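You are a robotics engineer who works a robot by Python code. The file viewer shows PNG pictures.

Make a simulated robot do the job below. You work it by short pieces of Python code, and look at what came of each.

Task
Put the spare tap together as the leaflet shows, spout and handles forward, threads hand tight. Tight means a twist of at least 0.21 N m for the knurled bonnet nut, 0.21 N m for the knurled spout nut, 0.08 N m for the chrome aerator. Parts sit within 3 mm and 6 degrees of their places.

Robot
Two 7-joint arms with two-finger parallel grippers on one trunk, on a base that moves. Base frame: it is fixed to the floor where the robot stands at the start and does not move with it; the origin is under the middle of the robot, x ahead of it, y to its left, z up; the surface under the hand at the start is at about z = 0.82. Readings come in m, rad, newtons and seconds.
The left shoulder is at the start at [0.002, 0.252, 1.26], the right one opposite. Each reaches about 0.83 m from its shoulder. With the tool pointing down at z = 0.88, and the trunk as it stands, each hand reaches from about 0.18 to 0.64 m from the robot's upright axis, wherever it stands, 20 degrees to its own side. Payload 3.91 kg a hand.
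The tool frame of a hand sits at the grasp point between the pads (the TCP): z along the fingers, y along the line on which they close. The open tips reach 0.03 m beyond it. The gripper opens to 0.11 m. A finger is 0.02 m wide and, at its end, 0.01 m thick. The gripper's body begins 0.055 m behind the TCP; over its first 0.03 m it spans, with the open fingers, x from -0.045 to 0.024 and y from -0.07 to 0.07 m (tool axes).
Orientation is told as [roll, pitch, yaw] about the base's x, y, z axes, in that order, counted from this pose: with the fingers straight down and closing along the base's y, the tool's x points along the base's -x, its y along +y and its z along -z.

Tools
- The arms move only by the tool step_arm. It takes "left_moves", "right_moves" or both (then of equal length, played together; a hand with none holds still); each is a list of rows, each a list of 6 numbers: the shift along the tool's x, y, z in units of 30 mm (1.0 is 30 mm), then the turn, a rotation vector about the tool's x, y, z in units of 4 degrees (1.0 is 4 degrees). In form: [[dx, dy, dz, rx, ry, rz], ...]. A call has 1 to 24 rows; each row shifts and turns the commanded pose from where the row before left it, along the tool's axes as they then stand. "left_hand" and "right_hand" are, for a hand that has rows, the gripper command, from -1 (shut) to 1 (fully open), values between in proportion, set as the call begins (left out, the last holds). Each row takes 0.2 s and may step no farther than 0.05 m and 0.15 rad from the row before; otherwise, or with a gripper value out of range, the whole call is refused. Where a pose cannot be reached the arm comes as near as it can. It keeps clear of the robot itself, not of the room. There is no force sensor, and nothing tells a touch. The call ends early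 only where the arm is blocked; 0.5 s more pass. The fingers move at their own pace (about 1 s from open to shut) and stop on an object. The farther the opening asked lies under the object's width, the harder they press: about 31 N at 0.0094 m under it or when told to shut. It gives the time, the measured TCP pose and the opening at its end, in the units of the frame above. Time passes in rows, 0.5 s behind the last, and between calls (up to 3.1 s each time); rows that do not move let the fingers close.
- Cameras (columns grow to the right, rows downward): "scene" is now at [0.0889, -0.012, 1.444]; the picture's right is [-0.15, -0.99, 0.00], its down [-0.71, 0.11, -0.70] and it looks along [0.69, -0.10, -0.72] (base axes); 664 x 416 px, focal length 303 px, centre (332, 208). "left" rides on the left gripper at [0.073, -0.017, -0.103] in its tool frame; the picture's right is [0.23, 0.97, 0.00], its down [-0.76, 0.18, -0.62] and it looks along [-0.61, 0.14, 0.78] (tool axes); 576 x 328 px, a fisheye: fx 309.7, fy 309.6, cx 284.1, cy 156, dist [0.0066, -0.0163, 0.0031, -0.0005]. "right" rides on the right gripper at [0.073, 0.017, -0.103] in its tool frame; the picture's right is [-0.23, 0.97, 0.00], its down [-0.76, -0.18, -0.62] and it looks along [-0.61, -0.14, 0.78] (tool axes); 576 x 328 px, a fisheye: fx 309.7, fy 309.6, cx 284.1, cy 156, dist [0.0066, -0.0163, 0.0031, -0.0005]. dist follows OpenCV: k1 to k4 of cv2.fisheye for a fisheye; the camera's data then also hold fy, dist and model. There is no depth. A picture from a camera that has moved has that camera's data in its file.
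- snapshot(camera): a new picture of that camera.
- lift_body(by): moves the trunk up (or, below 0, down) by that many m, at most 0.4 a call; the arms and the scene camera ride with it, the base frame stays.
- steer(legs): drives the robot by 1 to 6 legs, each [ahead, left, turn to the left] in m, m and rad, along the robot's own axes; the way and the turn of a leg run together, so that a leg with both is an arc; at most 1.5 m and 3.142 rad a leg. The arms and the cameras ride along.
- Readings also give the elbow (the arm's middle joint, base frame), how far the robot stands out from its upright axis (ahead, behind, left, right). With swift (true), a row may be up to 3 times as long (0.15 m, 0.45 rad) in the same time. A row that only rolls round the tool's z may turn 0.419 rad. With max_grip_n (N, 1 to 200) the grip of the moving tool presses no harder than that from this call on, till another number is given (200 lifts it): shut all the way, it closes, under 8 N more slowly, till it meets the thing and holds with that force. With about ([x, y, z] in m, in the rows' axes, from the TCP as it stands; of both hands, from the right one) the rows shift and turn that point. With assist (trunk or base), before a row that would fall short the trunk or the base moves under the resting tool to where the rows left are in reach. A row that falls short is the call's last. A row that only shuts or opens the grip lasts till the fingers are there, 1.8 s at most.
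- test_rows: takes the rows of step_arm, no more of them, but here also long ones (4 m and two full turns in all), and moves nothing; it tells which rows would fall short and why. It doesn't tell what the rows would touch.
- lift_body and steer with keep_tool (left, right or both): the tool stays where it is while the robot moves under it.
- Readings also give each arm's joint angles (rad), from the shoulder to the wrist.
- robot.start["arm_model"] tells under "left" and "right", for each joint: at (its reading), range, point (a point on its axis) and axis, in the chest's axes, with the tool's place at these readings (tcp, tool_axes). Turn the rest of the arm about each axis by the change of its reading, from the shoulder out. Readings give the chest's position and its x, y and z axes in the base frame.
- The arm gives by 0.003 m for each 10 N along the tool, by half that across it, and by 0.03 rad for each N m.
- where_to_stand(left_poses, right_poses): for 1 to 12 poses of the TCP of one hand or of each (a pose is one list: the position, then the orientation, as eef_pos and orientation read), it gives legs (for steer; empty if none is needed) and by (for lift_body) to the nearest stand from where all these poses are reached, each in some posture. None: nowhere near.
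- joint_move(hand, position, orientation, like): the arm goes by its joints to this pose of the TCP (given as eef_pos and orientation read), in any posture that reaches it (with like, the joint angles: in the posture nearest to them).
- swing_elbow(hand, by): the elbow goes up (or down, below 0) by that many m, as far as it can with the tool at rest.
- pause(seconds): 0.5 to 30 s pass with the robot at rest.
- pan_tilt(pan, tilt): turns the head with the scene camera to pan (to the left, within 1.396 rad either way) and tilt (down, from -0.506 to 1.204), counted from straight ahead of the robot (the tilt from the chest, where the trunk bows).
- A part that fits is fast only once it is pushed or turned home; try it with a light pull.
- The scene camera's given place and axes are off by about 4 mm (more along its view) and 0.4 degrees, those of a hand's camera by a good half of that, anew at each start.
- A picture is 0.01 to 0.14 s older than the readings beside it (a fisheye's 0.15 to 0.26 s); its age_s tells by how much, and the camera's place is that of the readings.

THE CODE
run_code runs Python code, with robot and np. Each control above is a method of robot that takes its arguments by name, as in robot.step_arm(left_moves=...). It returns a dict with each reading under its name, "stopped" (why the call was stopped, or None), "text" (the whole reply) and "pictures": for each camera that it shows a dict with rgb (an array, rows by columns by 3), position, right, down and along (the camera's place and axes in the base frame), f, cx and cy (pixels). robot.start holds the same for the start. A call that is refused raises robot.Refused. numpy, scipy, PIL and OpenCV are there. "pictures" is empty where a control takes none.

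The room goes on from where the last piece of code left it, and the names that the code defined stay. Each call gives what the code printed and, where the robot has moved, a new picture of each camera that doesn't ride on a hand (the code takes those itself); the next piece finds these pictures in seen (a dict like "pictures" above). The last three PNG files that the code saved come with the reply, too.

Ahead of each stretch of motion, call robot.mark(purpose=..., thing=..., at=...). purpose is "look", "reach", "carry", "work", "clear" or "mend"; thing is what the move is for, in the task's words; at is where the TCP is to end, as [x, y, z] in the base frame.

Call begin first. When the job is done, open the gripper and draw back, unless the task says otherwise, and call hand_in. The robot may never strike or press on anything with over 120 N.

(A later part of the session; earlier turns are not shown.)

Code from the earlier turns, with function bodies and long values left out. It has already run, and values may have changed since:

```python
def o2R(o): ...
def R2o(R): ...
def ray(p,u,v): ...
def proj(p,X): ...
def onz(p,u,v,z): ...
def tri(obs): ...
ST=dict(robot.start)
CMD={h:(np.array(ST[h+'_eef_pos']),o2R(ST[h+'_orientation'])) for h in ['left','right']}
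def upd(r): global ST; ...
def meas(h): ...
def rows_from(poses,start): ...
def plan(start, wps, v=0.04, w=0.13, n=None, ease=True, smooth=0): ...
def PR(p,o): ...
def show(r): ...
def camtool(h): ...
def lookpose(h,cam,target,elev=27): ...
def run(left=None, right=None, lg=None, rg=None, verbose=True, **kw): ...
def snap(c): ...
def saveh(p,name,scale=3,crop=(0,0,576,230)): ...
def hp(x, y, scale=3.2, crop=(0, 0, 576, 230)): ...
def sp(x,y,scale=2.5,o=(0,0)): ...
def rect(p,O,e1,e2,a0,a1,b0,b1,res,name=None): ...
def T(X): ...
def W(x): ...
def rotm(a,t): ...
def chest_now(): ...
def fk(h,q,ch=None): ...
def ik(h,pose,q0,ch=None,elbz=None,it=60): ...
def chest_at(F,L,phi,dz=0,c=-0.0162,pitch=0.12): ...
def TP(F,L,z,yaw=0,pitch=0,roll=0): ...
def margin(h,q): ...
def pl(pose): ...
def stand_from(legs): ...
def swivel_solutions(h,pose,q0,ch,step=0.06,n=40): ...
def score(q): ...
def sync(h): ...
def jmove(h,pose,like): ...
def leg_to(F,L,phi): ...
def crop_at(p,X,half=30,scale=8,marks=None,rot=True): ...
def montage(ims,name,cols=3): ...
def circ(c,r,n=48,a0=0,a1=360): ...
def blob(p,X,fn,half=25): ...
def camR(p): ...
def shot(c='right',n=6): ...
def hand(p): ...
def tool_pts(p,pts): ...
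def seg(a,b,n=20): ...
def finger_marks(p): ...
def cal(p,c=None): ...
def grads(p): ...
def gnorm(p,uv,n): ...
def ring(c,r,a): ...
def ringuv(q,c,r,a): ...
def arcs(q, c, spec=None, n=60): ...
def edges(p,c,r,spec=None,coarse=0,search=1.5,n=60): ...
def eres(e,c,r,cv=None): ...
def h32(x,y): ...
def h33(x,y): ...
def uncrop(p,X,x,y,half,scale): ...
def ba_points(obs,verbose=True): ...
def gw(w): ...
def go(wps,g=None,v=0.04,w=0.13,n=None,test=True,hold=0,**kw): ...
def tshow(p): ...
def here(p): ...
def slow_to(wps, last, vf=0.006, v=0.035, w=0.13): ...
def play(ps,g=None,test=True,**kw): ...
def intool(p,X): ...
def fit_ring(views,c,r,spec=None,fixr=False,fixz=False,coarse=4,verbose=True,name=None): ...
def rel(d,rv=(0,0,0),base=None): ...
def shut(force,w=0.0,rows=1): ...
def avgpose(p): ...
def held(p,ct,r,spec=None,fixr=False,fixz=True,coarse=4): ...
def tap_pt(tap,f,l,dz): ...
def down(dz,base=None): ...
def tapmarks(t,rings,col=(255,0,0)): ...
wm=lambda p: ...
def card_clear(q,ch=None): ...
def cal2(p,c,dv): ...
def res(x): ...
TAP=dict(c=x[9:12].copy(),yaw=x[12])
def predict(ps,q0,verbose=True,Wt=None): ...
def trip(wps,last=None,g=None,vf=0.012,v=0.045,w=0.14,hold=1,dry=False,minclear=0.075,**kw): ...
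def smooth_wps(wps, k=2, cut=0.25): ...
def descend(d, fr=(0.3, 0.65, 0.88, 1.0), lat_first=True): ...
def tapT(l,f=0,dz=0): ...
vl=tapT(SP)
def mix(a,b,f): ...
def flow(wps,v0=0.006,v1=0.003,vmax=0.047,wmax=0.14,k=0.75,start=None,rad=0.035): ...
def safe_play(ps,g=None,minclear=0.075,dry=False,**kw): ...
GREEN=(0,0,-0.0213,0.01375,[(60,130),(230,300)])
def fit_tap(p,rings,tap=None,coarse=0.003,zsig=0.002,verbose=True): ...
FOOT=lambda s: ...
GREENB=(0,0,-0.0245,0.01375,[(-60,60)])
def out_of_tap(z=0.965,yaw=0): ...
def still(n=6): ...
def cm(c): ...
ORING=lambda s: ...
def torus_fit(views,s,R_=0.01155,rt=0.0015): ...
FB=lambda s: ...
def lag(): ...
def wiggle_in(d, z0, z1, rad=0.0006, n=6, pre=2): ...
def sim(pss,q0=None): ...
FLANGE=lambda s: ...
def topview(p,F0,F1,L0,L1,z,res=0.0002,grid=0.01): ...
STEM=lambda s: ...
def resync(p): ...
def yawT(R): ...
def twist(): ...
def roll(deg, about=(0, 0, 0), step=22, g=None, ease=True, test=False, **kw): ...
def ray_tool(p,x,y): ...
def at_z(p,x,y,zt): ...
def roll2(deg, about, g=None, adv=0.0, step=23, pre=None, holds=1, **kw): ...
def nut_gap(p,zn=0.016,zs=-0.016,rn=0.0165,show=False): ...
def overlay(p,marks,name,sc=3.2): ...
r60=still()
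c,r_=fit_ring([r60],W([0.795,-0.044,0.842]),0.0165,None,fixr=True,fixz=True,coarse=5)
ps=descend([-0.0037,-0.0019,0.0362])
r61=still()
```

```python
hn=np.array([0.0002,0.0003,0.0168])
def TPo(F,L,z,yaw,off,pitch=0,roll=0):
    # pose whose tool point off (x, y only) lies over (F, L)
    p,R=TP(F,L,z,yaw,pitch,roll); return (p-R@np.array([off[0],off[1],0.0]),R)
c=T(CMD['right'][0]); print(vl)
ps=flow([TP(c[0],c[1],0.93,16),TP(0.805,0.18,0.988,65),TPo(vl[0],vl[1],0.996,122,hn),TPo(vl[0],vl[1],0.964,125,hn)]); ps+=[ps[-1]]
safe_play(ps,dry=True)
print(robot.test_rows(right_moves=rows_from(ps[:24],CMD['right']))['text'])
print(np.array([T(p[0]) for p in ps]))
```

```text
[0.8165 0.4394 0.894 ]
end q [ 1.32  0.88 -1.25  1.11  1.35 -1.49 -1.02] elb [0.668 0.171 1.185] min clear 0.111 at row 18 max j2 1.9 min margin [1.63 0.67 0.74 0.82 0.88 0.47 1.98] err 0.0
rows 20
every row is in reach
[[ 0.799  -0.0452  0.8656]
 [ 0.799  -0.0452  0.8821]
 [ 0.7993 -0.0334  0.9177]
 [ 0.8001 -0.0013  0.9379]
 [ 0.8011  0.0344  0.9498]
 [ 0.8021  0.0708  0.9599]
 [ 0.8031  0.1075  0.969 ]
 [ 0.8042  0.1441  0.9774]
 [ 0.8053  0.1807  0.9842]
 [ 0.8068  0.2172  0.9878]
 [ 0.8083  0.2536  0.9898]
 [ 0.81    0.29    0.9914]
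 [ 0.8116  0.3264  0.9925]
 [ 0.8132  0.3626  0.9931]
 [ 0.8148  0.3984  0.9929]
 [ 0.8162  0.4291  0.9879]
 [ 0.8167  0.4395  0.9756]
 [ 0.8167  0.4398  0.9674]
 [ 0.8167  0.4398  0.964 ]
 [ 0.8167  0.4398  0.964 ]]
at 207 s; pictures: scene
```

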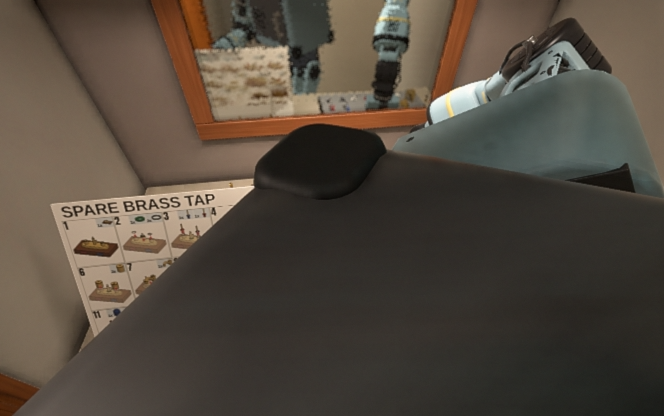

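```python
robot.mark(purpose='carry',thing='second knurled bonnet nut',at=[float(x) for x in W([vl[0],vl[1],0.924])])
safe_play(ps)
r62=still(); saveh(r62,'a.png',3.2)
NUT=lambda s:(0,0.051*s,0.0085,0.0165,[(70,290)])
RG=[STEM(-1),GREEN,GREENB,(0,0,0.0322,0.0036,[(100,260)]),FOOT(1),ORING(1)]
overlay(r62,tapmarks(TAP,RG),'b.png')
```

```text
end q [ 1.32  0.88 -1.25  1.11  1.35 -1.49 -1.02] elb [0.668 0.171 1.185] min clear 0.111 at row 18 max j2 1.9 min margin [1.63 0.67 0.74 0.82 0.88 0.47 1.98] err 0.0
rows 20
t 211.2 T [0.8172 0.4406 0.9647] w 0.0313 q [ 1.31  0.88 -1.24  1.11  1.34 -1.5  -1.02] elbT [0.668 0.174 1.184]
at 212 s; pictures: scene, a.png, b.png
```

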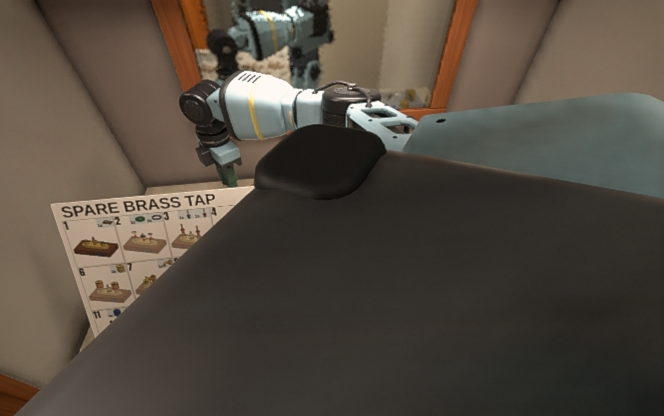

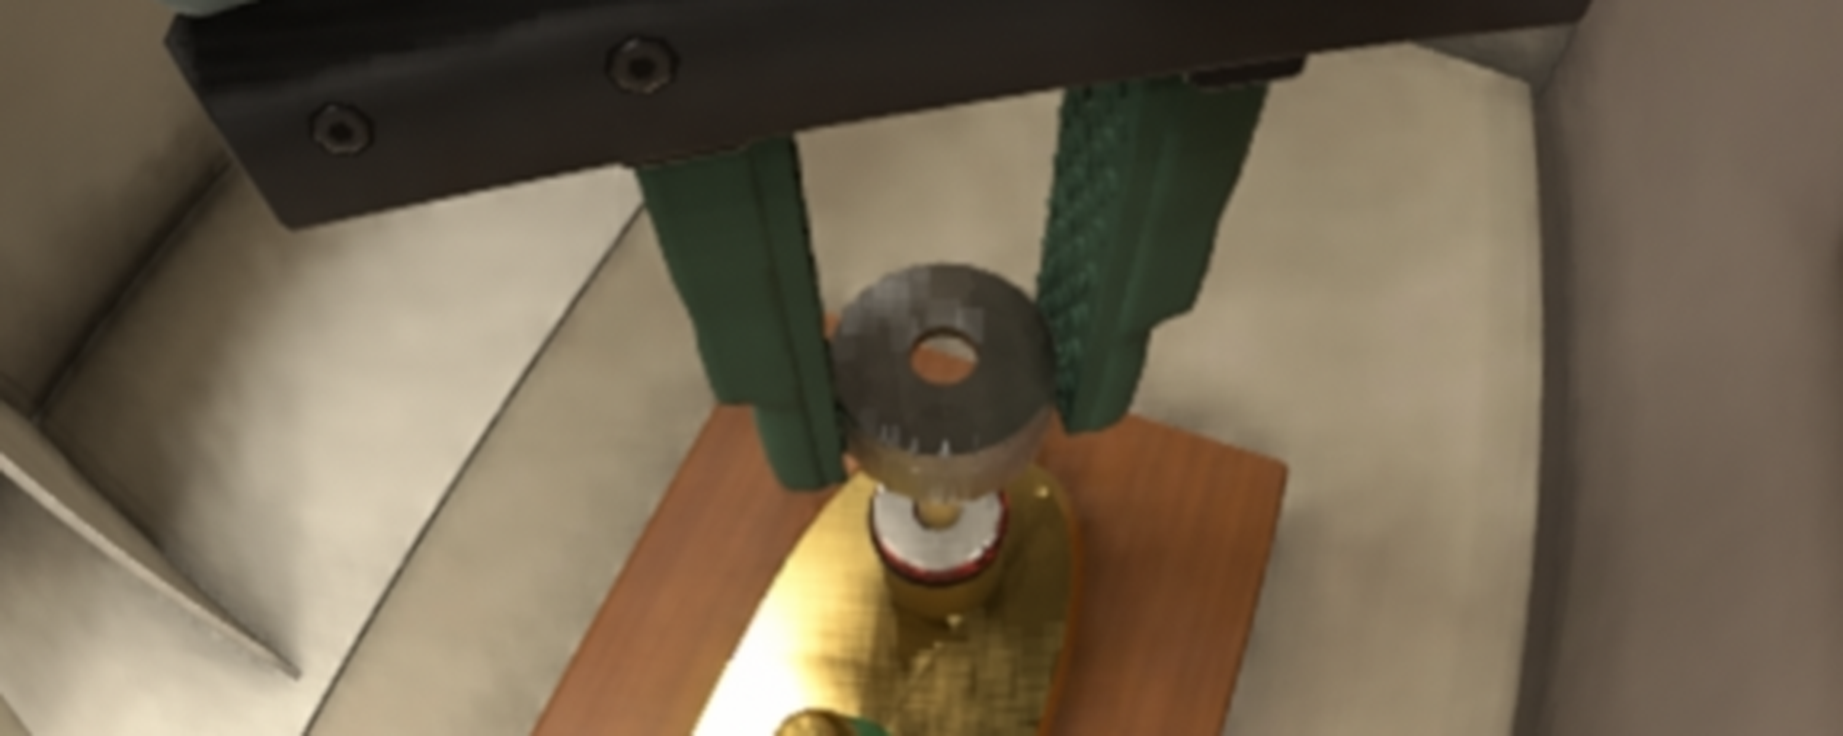

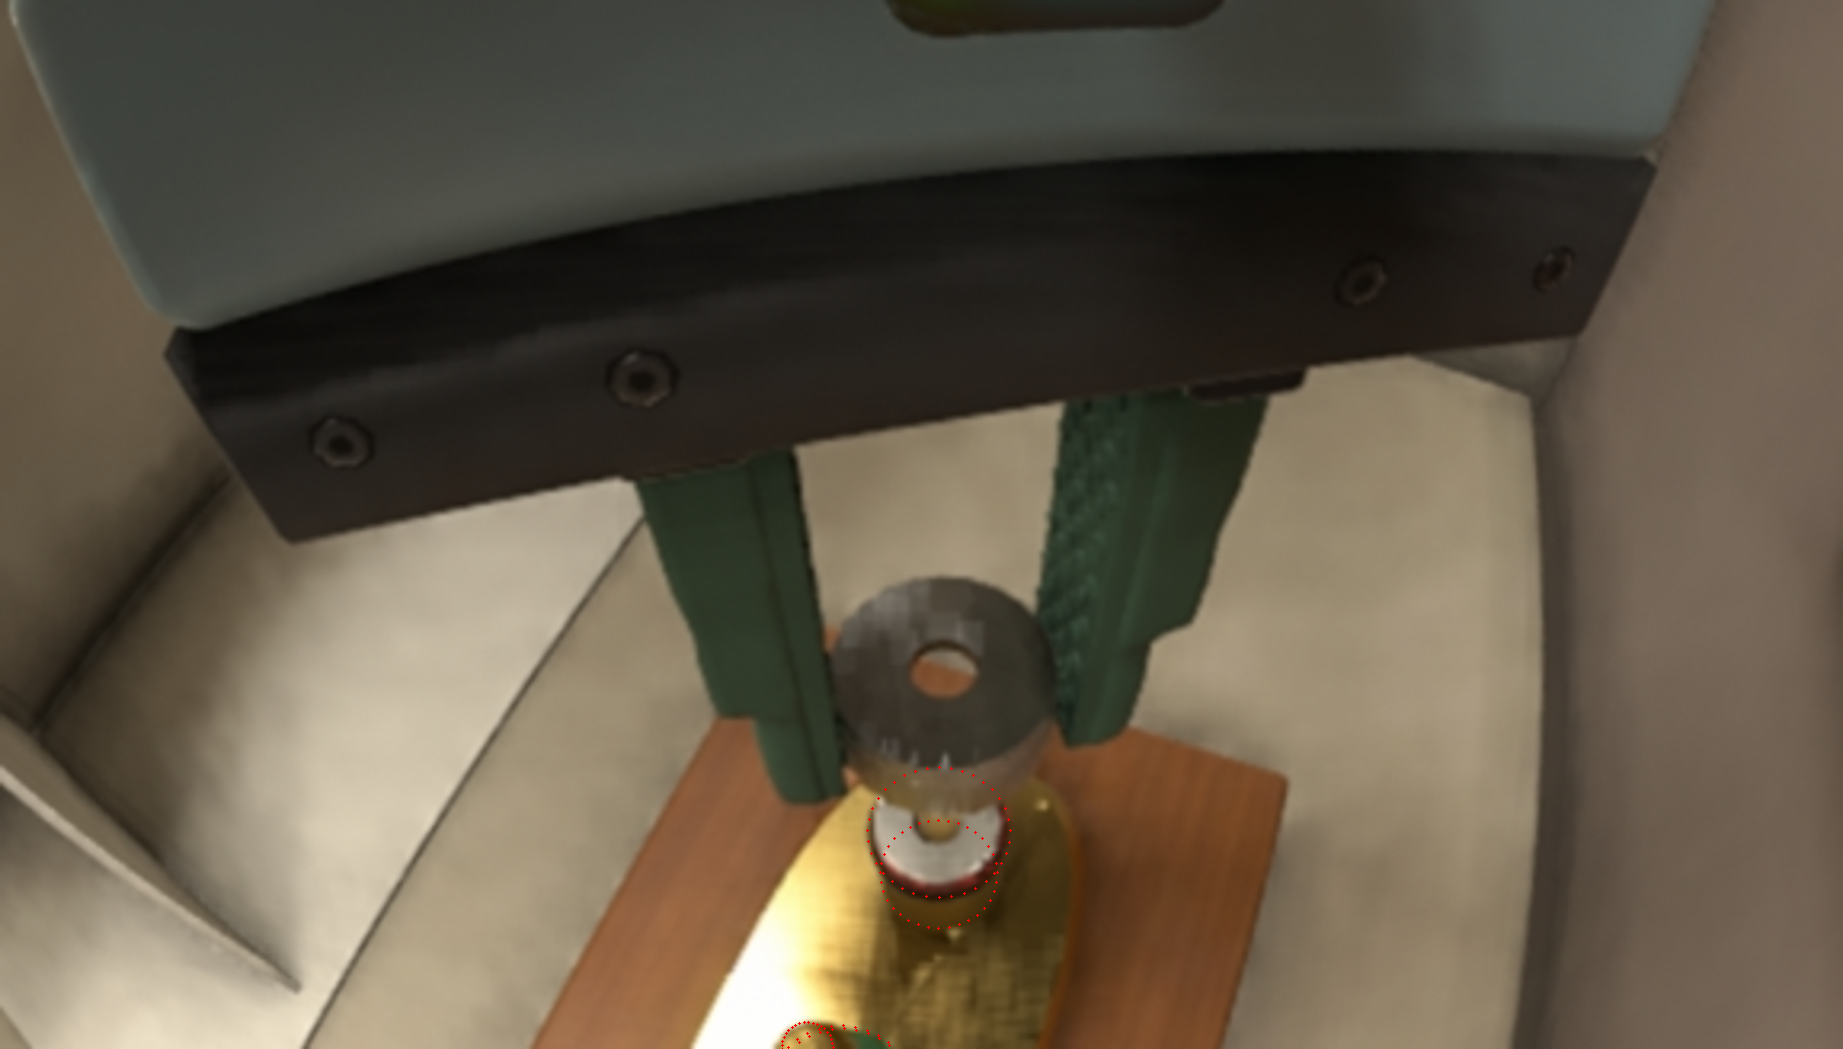

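```python
RG=[(0,0.051,-0.001,0.0134,[(-80,80)]),(0,0.051,-0.0245,0.0122,[(-65,65)]),(0,0,0.0322,0.0036,[(120,240)])]
for zs in (0.002,0.0003):
    t1=fit_tap(r62,RG,dict(c=TAP['c']+[0,0,0.0005],yaw=TAP['yaw']),coarse=0,zsig=zs)
    print('stem top in tool',intool(r62,tap_pt(t1,0,0.051,0.0435)),'rim',intool(r62,tap_pt(t1,0,0.051,0)))
h1=held(r62,hn,0.0165,[(60,300)],fixr=True); h2=held(r62,hn,0.0045,coarse=2)
c_,r_=fit_ring([r62],tap_pt(t1,0,0.051,0.0045),0.0115,[(-80,80)],fixz=True,coarse=2); print(intool(r62,c_))
montage([crop_at(cal(r62),tool_pts(r62,[0,0,0.04]),55,8,tapmarks(t1,RG+[STEM(1)])+[(circ(tool_pts(r62,h2[0]),h2[1],24),(0,255,255))])],'a.png')
```

```text
tap T [0.8164 0.3888 0.8907] yaw 0.27 rms [(0.34, 24), (0.61, 17), (0.5, 18)]
stem top in tool [0.0012 0.0013 0.0304] rim [0.0013 0.0013 0.0739]
tap T [0.8168 0.3879 0.8944] yaw 0.22 rms [(0.44, 24), (0.54, 17), (0.62, 18)]
stem top in tool [0.0023 0.0015 0.0267] rim [0.0024 0.0014 0.0702]
held [-0.0003  0.0006  0.0168] r 0.0165
held [0.0003 0.0004 0.0168] r 0.00416
ring T [0.8166 0.438  0.8989] r 0.0115 rms [(0.21, 27)]
[0.0031 0.0019 0.0657]
at 212 s; pictures: a.png
```

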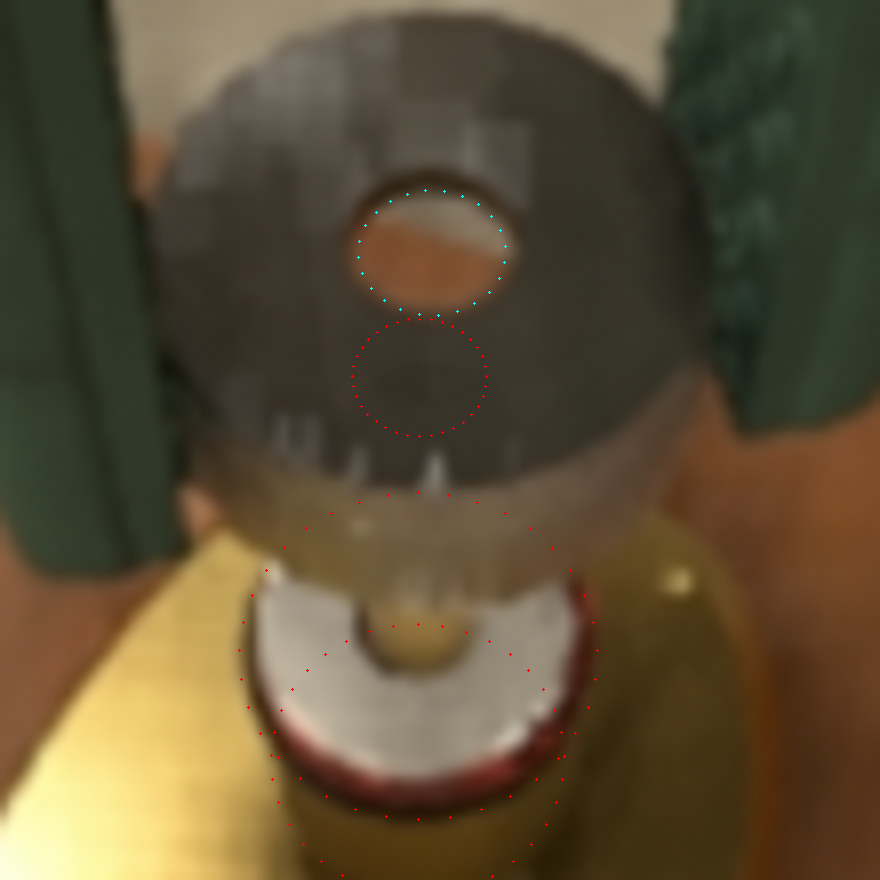

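```python
ps=wiggle_in([0.0022,0.001],0.008,0.014,rad=0.0007,n=6,pre=3); play(ps)
print(lag()); r63=still(); saveh(r63,'a.png',3.2); print(lag())
```

```text
t 213.8 T [0.8175 0.4366 0.9508] w 0.0313 q [ 1.31  0.88 -1.27  1.1   1.36 -1.46 -1.03] elbT [0.668 0.172 1.182]
0.0011020927831149052
0.001253000641430413
at 214 s; pictures: scene, a.png
```

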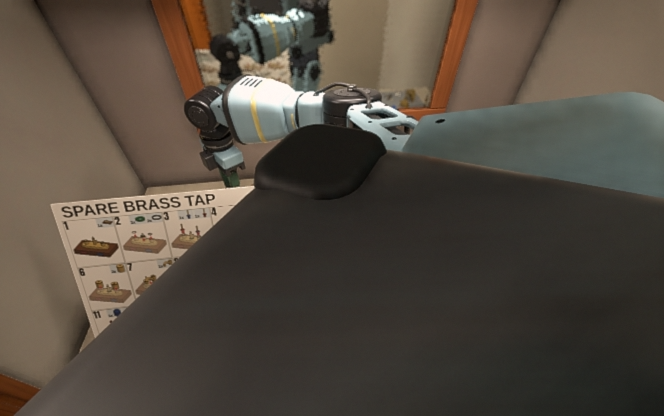

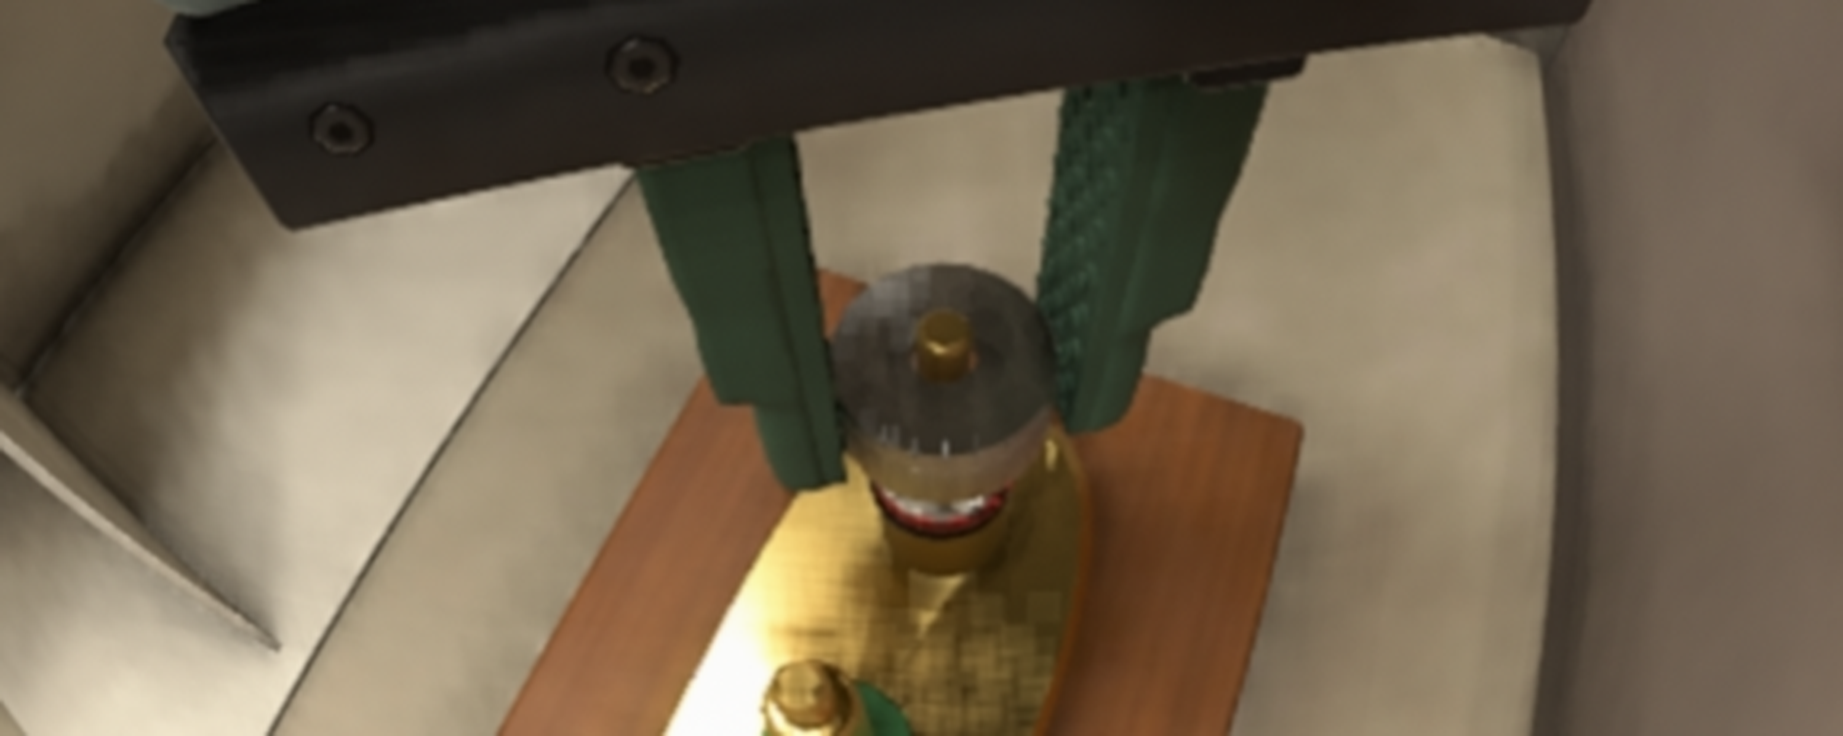

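```python
print(T(CMD['right'][0]))
ps=descend([0,0,0.0282],fr=(0.2,0.5,0.75,0.9,1.0)); play(ps+[ps[-1]])
print(lag()); r64=still(); saveh(r64,'a.png',3.2); print(lag()); nut_gap(r64,zs=-0.0135)
```

```text
[0.8171 0.4374 0.95  ]
t 215.7 T [0.8177 0.4372 0.9254] w 0.0312 q [ 1.27  0.85 -1.27  1.05  1.35 -1.41 -1.05] elbT [0.662 0.176 1.168]
0.0036989444763986246
0.003516898572350158
nut [-0.0023 -0.0001  0.0196] stem [-0.0023 -0.0001 -0.0119] rs 0.0036 gap 0.0315
at 216 s; pictures: scene, a.png
```

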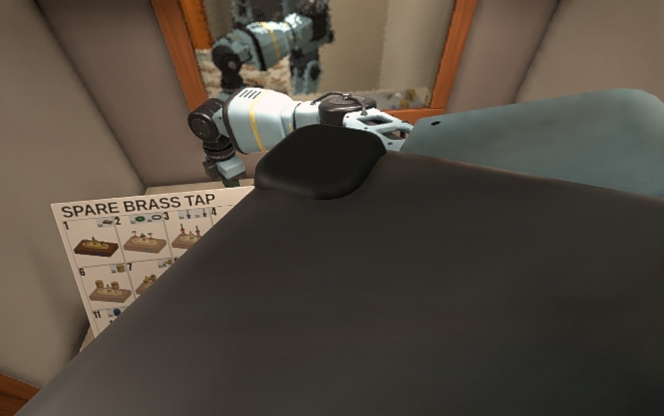

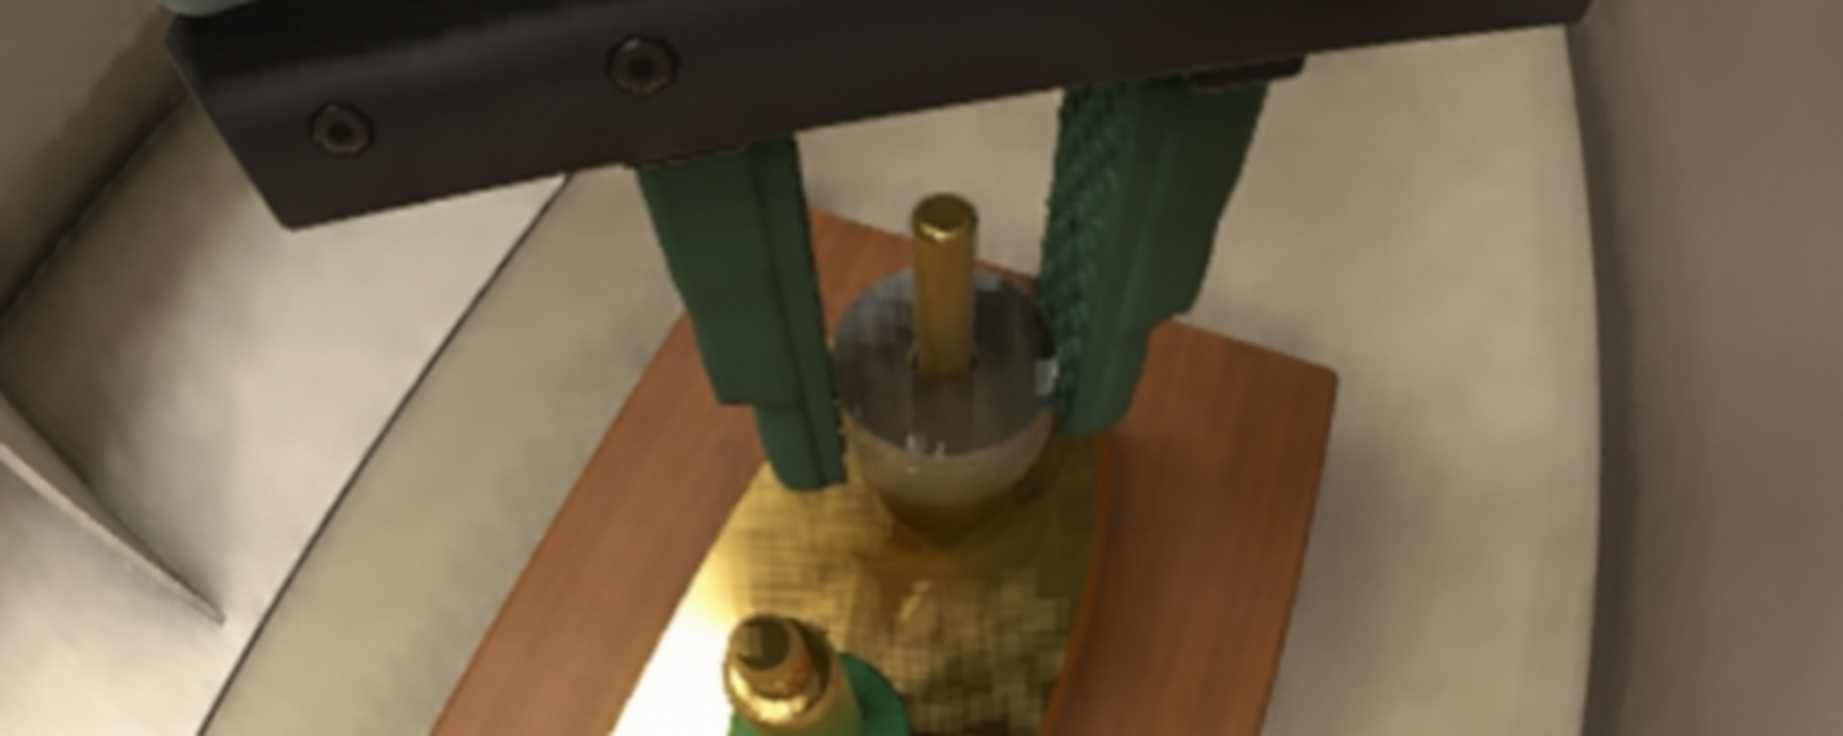

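```python
robot.mark(purpose='work',thing='second knurled bonnet nut',at=[float(x) for x in CMD['right'][0]])
hn=np.array([0.0,0.0004,0.0168])
print(roll(228,hn,test=True))
r=roll2(228,hn,adv=0.001)
r65=still(); saveh(r65,'a.png',3.2); print(lag(),twist()); nut_gap(r65,zs=-0.0135); print(card_clear(ST['right_joint angles']))
```

```text
every row is in reach
t 218.9 dt 2.7 rows 11 yaw -103.0 T [0.8185 0.4384 0.9245] lag 0.0036 twist [ 0.01 -0.05] w 0.0313 j7 2.908
0.003477953164203851 [ 0.01 -0.02]
nut [-0.0011 -0.0003  0.0171] stem [-0.0012  0.     -0.013 ] rs 0.004 gap 0.0301
(np.float64(0.076), np.float64(0.24), np.float64(0.11))
at 219 s; pictures: scene, a.png
```

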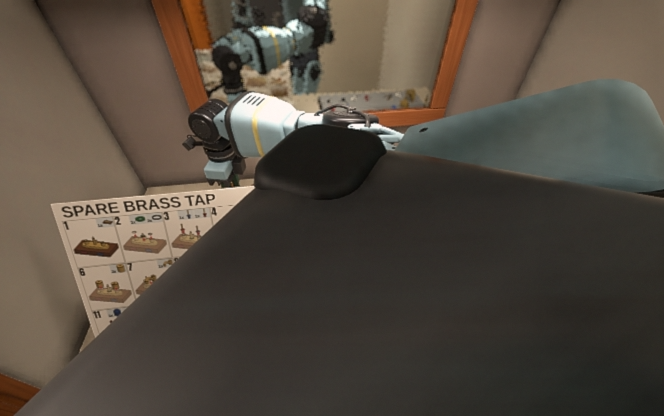

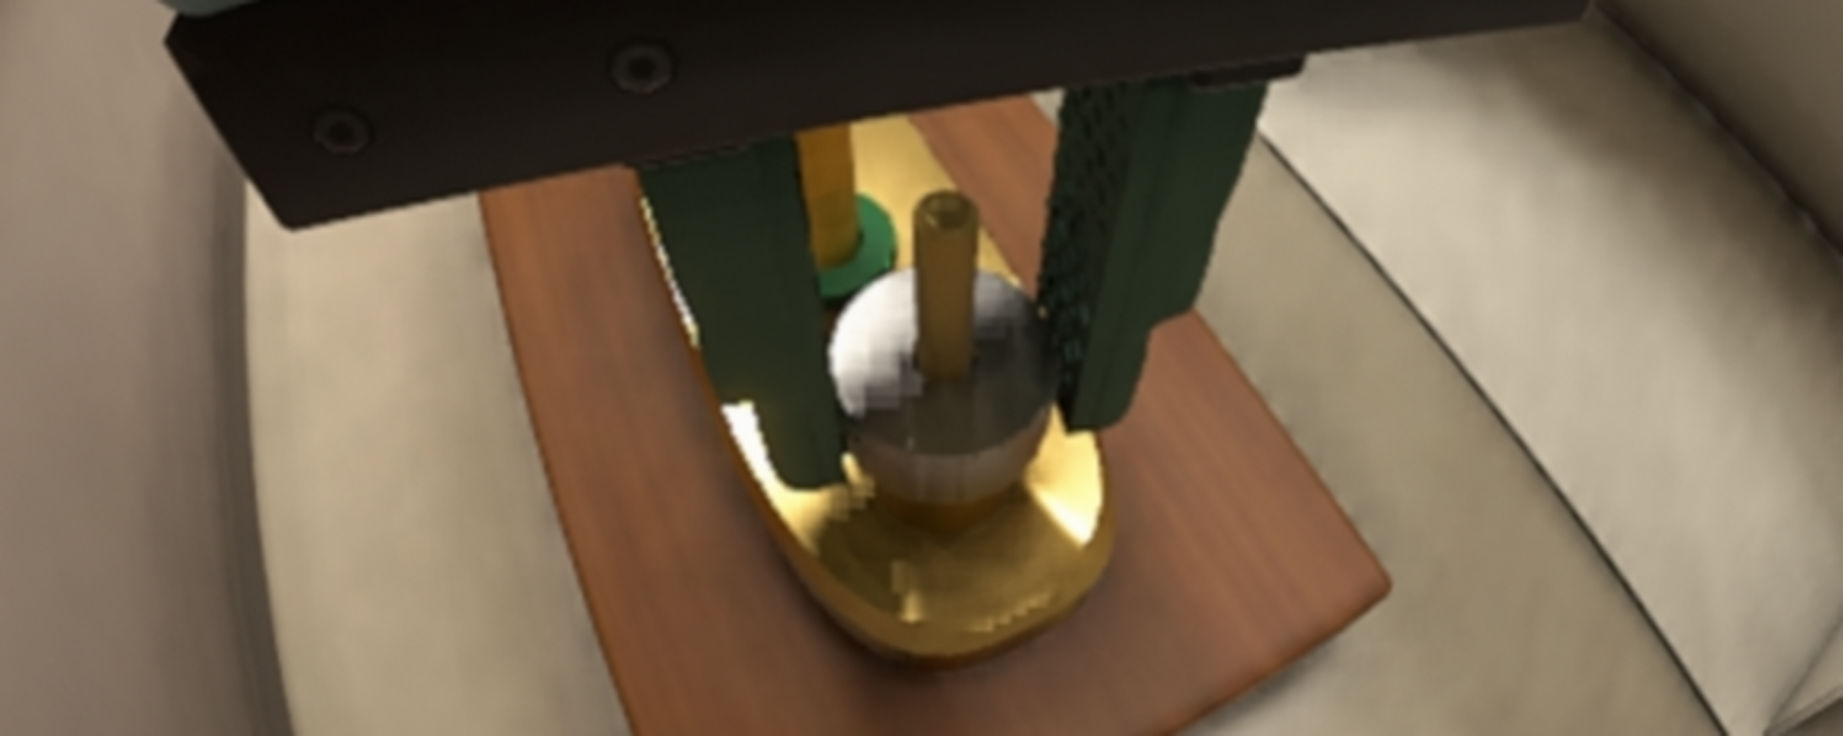

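```python
print(ST['right_joint angles'],T(ST['right_elbow']))
```

```text
[1.155, 0.826, -1.044, 1.058, 1.21, -1.489, 2.908] [0.6595 0.1768 1.149 ]
at 219 s; pictures: none, as the robot has not moved
```

```python
r=roll2(-328,hn,g=0.041)
print(card_clear(ST['right_joint angles']),T(ST['right_elbow']))
if card_clear(ST['right_joint angles'])[0]<0.11:
    r=upd(robot.swing_elbow(hand='right',by=0.035)); print(r['stopped'],r['t'],ST['right_joint angles'],T(ST['right_elbow']),T(ST['right_eef_pos']),card_clear(ST['right_joint angles']))
r66=still(); saveh(r66,'a.png',3.2); nut_gap(r66,zn=0.0135,zs=-0.017); print(T(CMD['right'][0]),lag(),twist())
```

```text
t 223.4 dt 4.0 rows 17 yaw -135.0 T [0.8159 0.4376 0.9232] lag 0.0022 twist [0.03 0.08] w 0.0404 j7 -2.789
(np.float64(0.095), np.float64(0.28), np.float64(0.129)) [0.6658 0.1788 1.1751]
None 224.5 [1.473, 0.871, -1.67, 1.058, 1.58, -1.271, -2.772] [0.6719 0.18   1.2047] [0.8163 0.4376 0.9234] (np.float64(0.114), np.float64(0.31), np.float64(0.148))
nut [-0.0007 -0.0001  0.0176] stem [-0.0008  0.0003 -0.0151] rs 0.0032 gap 0.0326
[0.8165 0.4375 0.9208] 0.002494782575997445 [-0.11 -0.12]
at 225 s; pictures: scene, a.png
```

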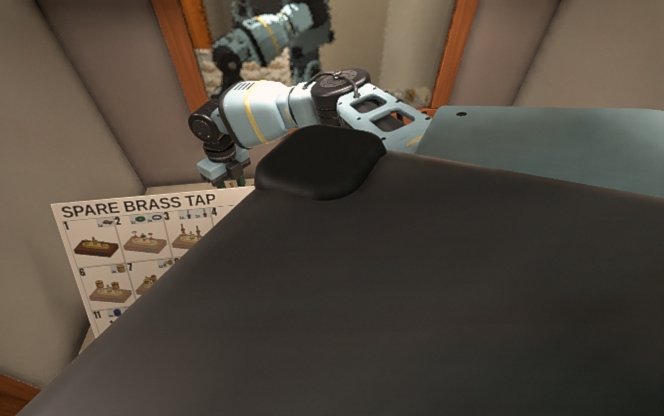

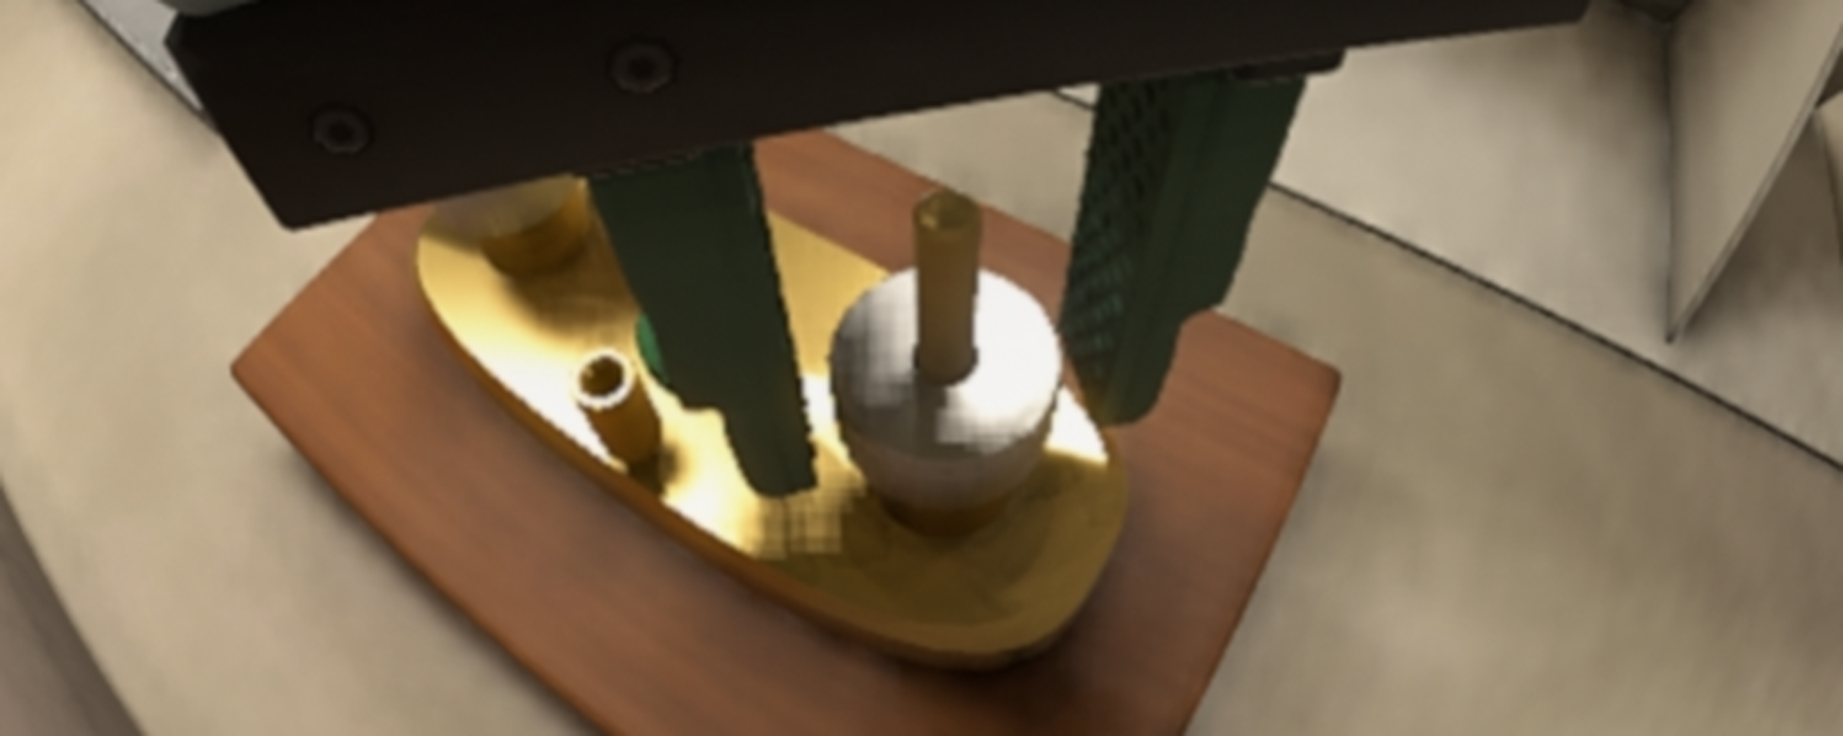

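```python
hn=np.array([0.0,0.0004,0.016])
for k in range(3):
    if k: roll2(-326,hn,g=0.041)
    roll2(326,hn,g=0.0,adv=0.0014,holds=2,max_grip_n=15)
    tw=twist().mean(); print(k,card_clear(ST['right_joint angles']))
    if tw>0.1 or ST['stopped']: break
r67=still(); saveh(r67,'a.png',3.2); nut_gap(r67,zs=-0.018); print(twist())
```

```text
t 229.5 dt 4.5 rows 18 yaw -101.0 T [0.8168 0.4375 0.9214] lag 0.0021 twist [-0.02 -0.03] w 0.0315 j7 2.915
0 (np.float64(0.117), np.float64(0.31), np.float64(0.153))
t 233.8 dt 4.3 rows 17 yaw -135.0 T [0.818  0.4374 0.9201] lag 0.0009 twist [ 0.06 -0.05] w 0.0406 j7 -2.777
t 238.2 dt 4.4 rows 18 yaw -101.0 T [0.8178 0.4382 0.9193] lag 0.0012 twist [0.05 0.03] w 0.032 j7 2.911
1 (np.float64(0.115), np.float64(0.31), np.float64(0.15))
t 242.3 dt 4.1 rows 17 yaw -135.0 T [0.8181 0.4377 0.9203] lag 0.002 twist [-0.11 -0.02] w 0.0409 j7 -2.779
t 246.7 dt 4.4 rows 18 yaw -101.0 T [0.8181 0.438  0.9172] lag 0.0005 twist [0.25 0.26] w 0.0322 j7 2.902
2 (np.float64(0.114), np.float64(0.31), np.float64(0.149))
nut [-0.0004 -0.0001  0.0158] stem [-0.0004 -0.     -0.0187] rs 0.004 gap 0.0345
[0.18 0.13]
at 247 s; pictures: scene, a.png
```

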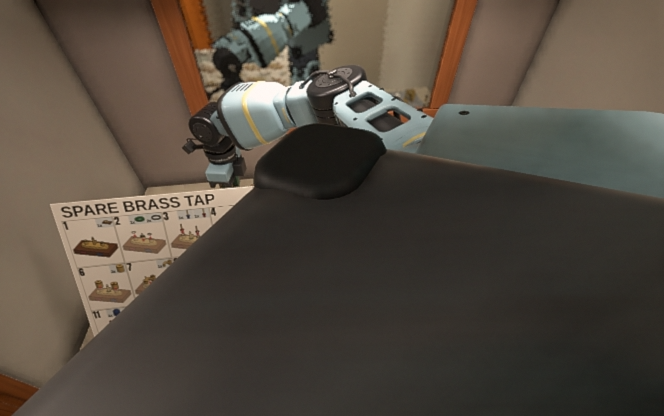

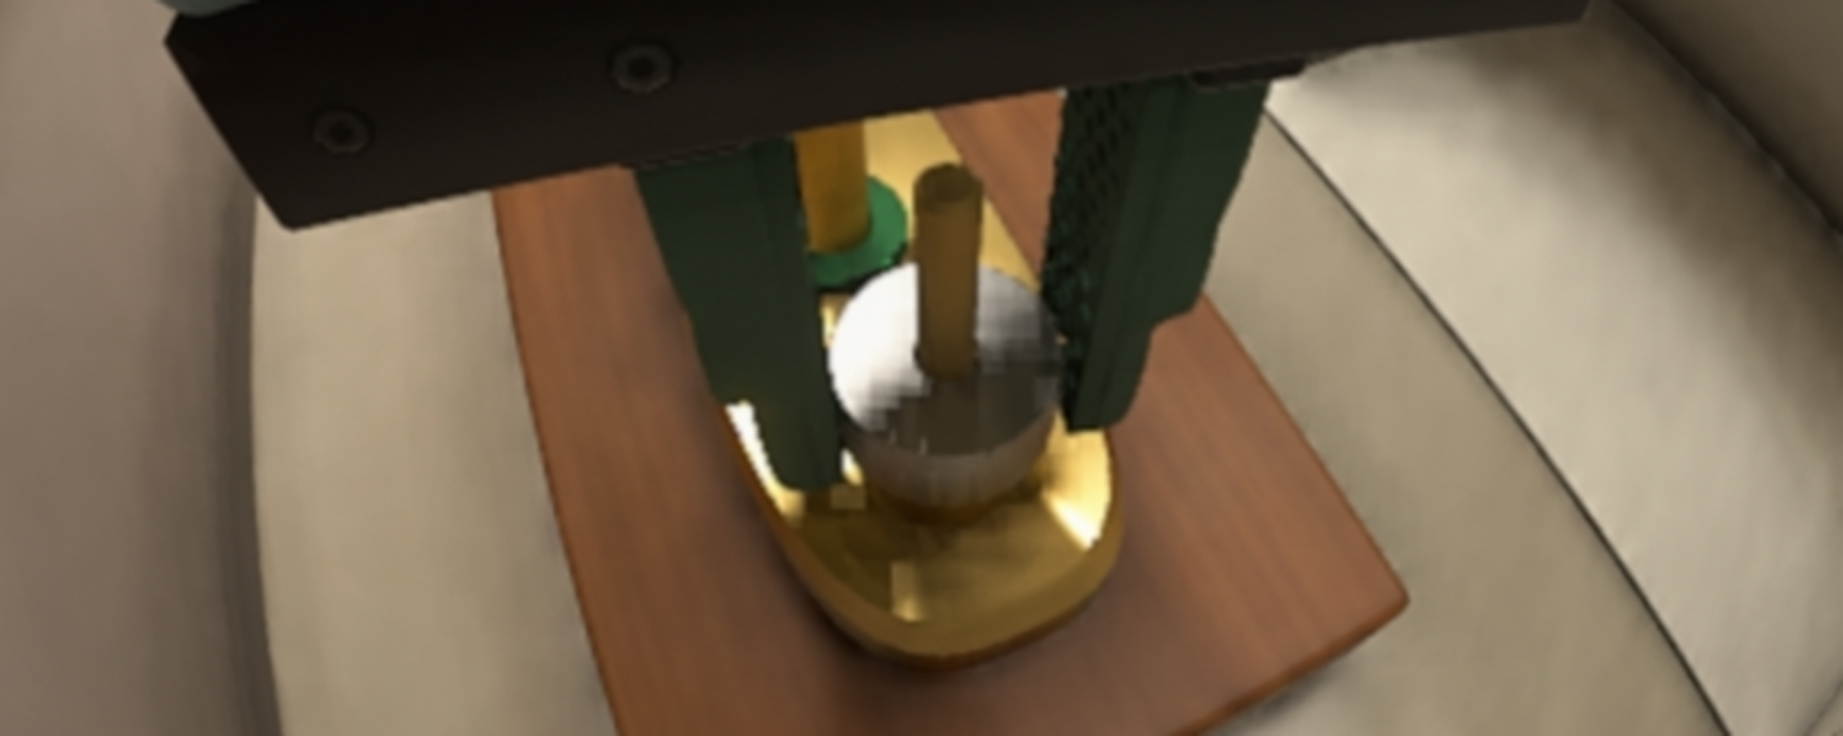

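```python
roll2(-130,hn,g=0.041,holds=2)
r=roll2(80,hn,g=0.0,holds=3,max_grip_n=200); print(ST['right_joint angles'], ST['right_orientation'])
if twist().mean()<0.4: r=roll2(25,hn); print(ST['right_joint angles'], ST['right_orientation'])
if twist().mean()>0.35:
    robot.mark(purpose='clear',thing='second knurled bonnet nut',at=[float(x) for x in CMD['right'][0]])
    r=play([CMD['right']],g=0.046,test=False)
    print(twist(),ST['right_joint angles'], ST['right_orientation'])
r68=still(); saveh(r68,'a.png',3.2); nut_gap(r68,zs=-0.018); print(twist())
```

```text
t 249.8 dt 2.6 rows 9 yaw 29.0 T [0.8191 0.4367 0.9179] lag 0.0007 twist [0.22 0.23] w 0.0409 j7 0.628
t 251.9 dt 2.1 rows 8 yaw -51.0 T [0.8188 0.4379 0.9192] lag 0.0021 twist [0.26 0.15] w 0.0325 j7 2.019
[1.475, 0.859, -1.71, 1.031, 1.611, -1.241, 2.019] [0.0, 0.006, -1.088]
t 252.9 dt 1.0 rows 3 yaw -76.0 T [0.8183 0.4379 0.9191] lag 0.0017 twist [0.27 0.31] w 0.0327 j7 2.463
[1.492, 0.86, -1.737, 1.044, 1.618, -1.232, 2.463] [0.0, 0.003, -1.524]
nut [-0.0012 -0.0003  0.0171] stem [-0.0011 -0.0008 -0.0185] rs 0.0036 gap 0.0356
[0.17 0.21]
at 253 s; pictures: scene, a.png
```

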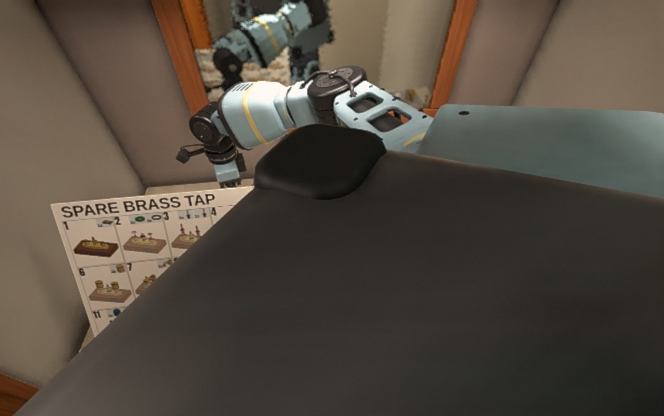

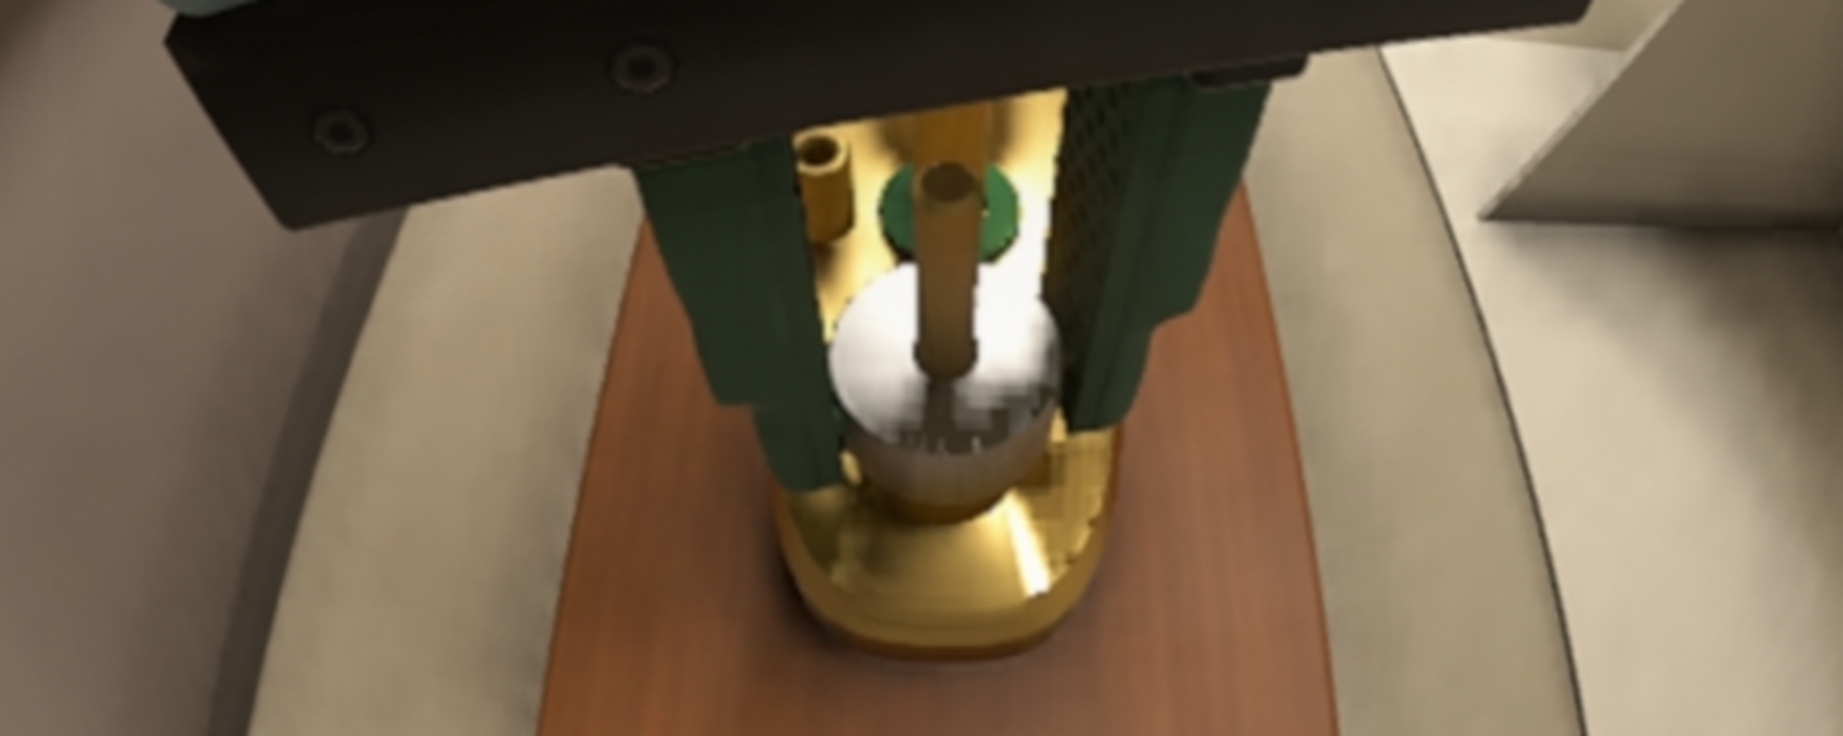

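```python
r=roll2(28,hn); qa=np.array(ST['right_joint angles']); oa=np.array(ST['right_orientation']); ta=twist(); print(qa,oa)
robot.mark(purpose='clear',thing='second knurled bonnet nut',at=[float(x) for x in CMD['right'][0]])
r=play([CMD['right']],g=0.043,test=False)
print(twist(),ST['right_joint angles'], ST['right_orientation'], 'spring-back N m',ta-twist())
r69=still(); print(twist(),ST['right_joint angles'], ST['right_orientation']); saveh(r69,'a.png',3.2); nut_gap(r69,zs=-0.018)
```

```text
t 254.4 dt 1.0 rows 3 yaw -104.0 T [0.8169 0.4364 0.9185] lag 0.0015 twist [0.29 0.29] w 0.0324 j7 2.958
[ 1.48   0.862 -1.712  1.049  1.599 -1.239  2.958] [ 0.007  0.001 -2.012]
t 255.0 T [0.8168 0.4364 0.9183] w 0.0432 q [ 1.48  0.86 -1.71  1.04  1.6  -1.24  2.96] elbT [0.669 0.184 1.207]
[0.02 0.03] [1.478, 0.86, -1.71, 1.042, 1.602, -1.243, 2.96] [-0.002, 0.002, -2.02] spring-back N m [0.27 0.26]
[0.02 0.13] [1.478, 0.86, -1.71, 1.044, 1.604, -1.243, 2.958] [-0.002, 0.002, -2.02]
nut [-0.0015  0.0001  0.0169] stem [-0.0015  0.0002 -0.0179] rs 0.004 gap 0.0348
at 256 s; pictures: scene, a.png
```

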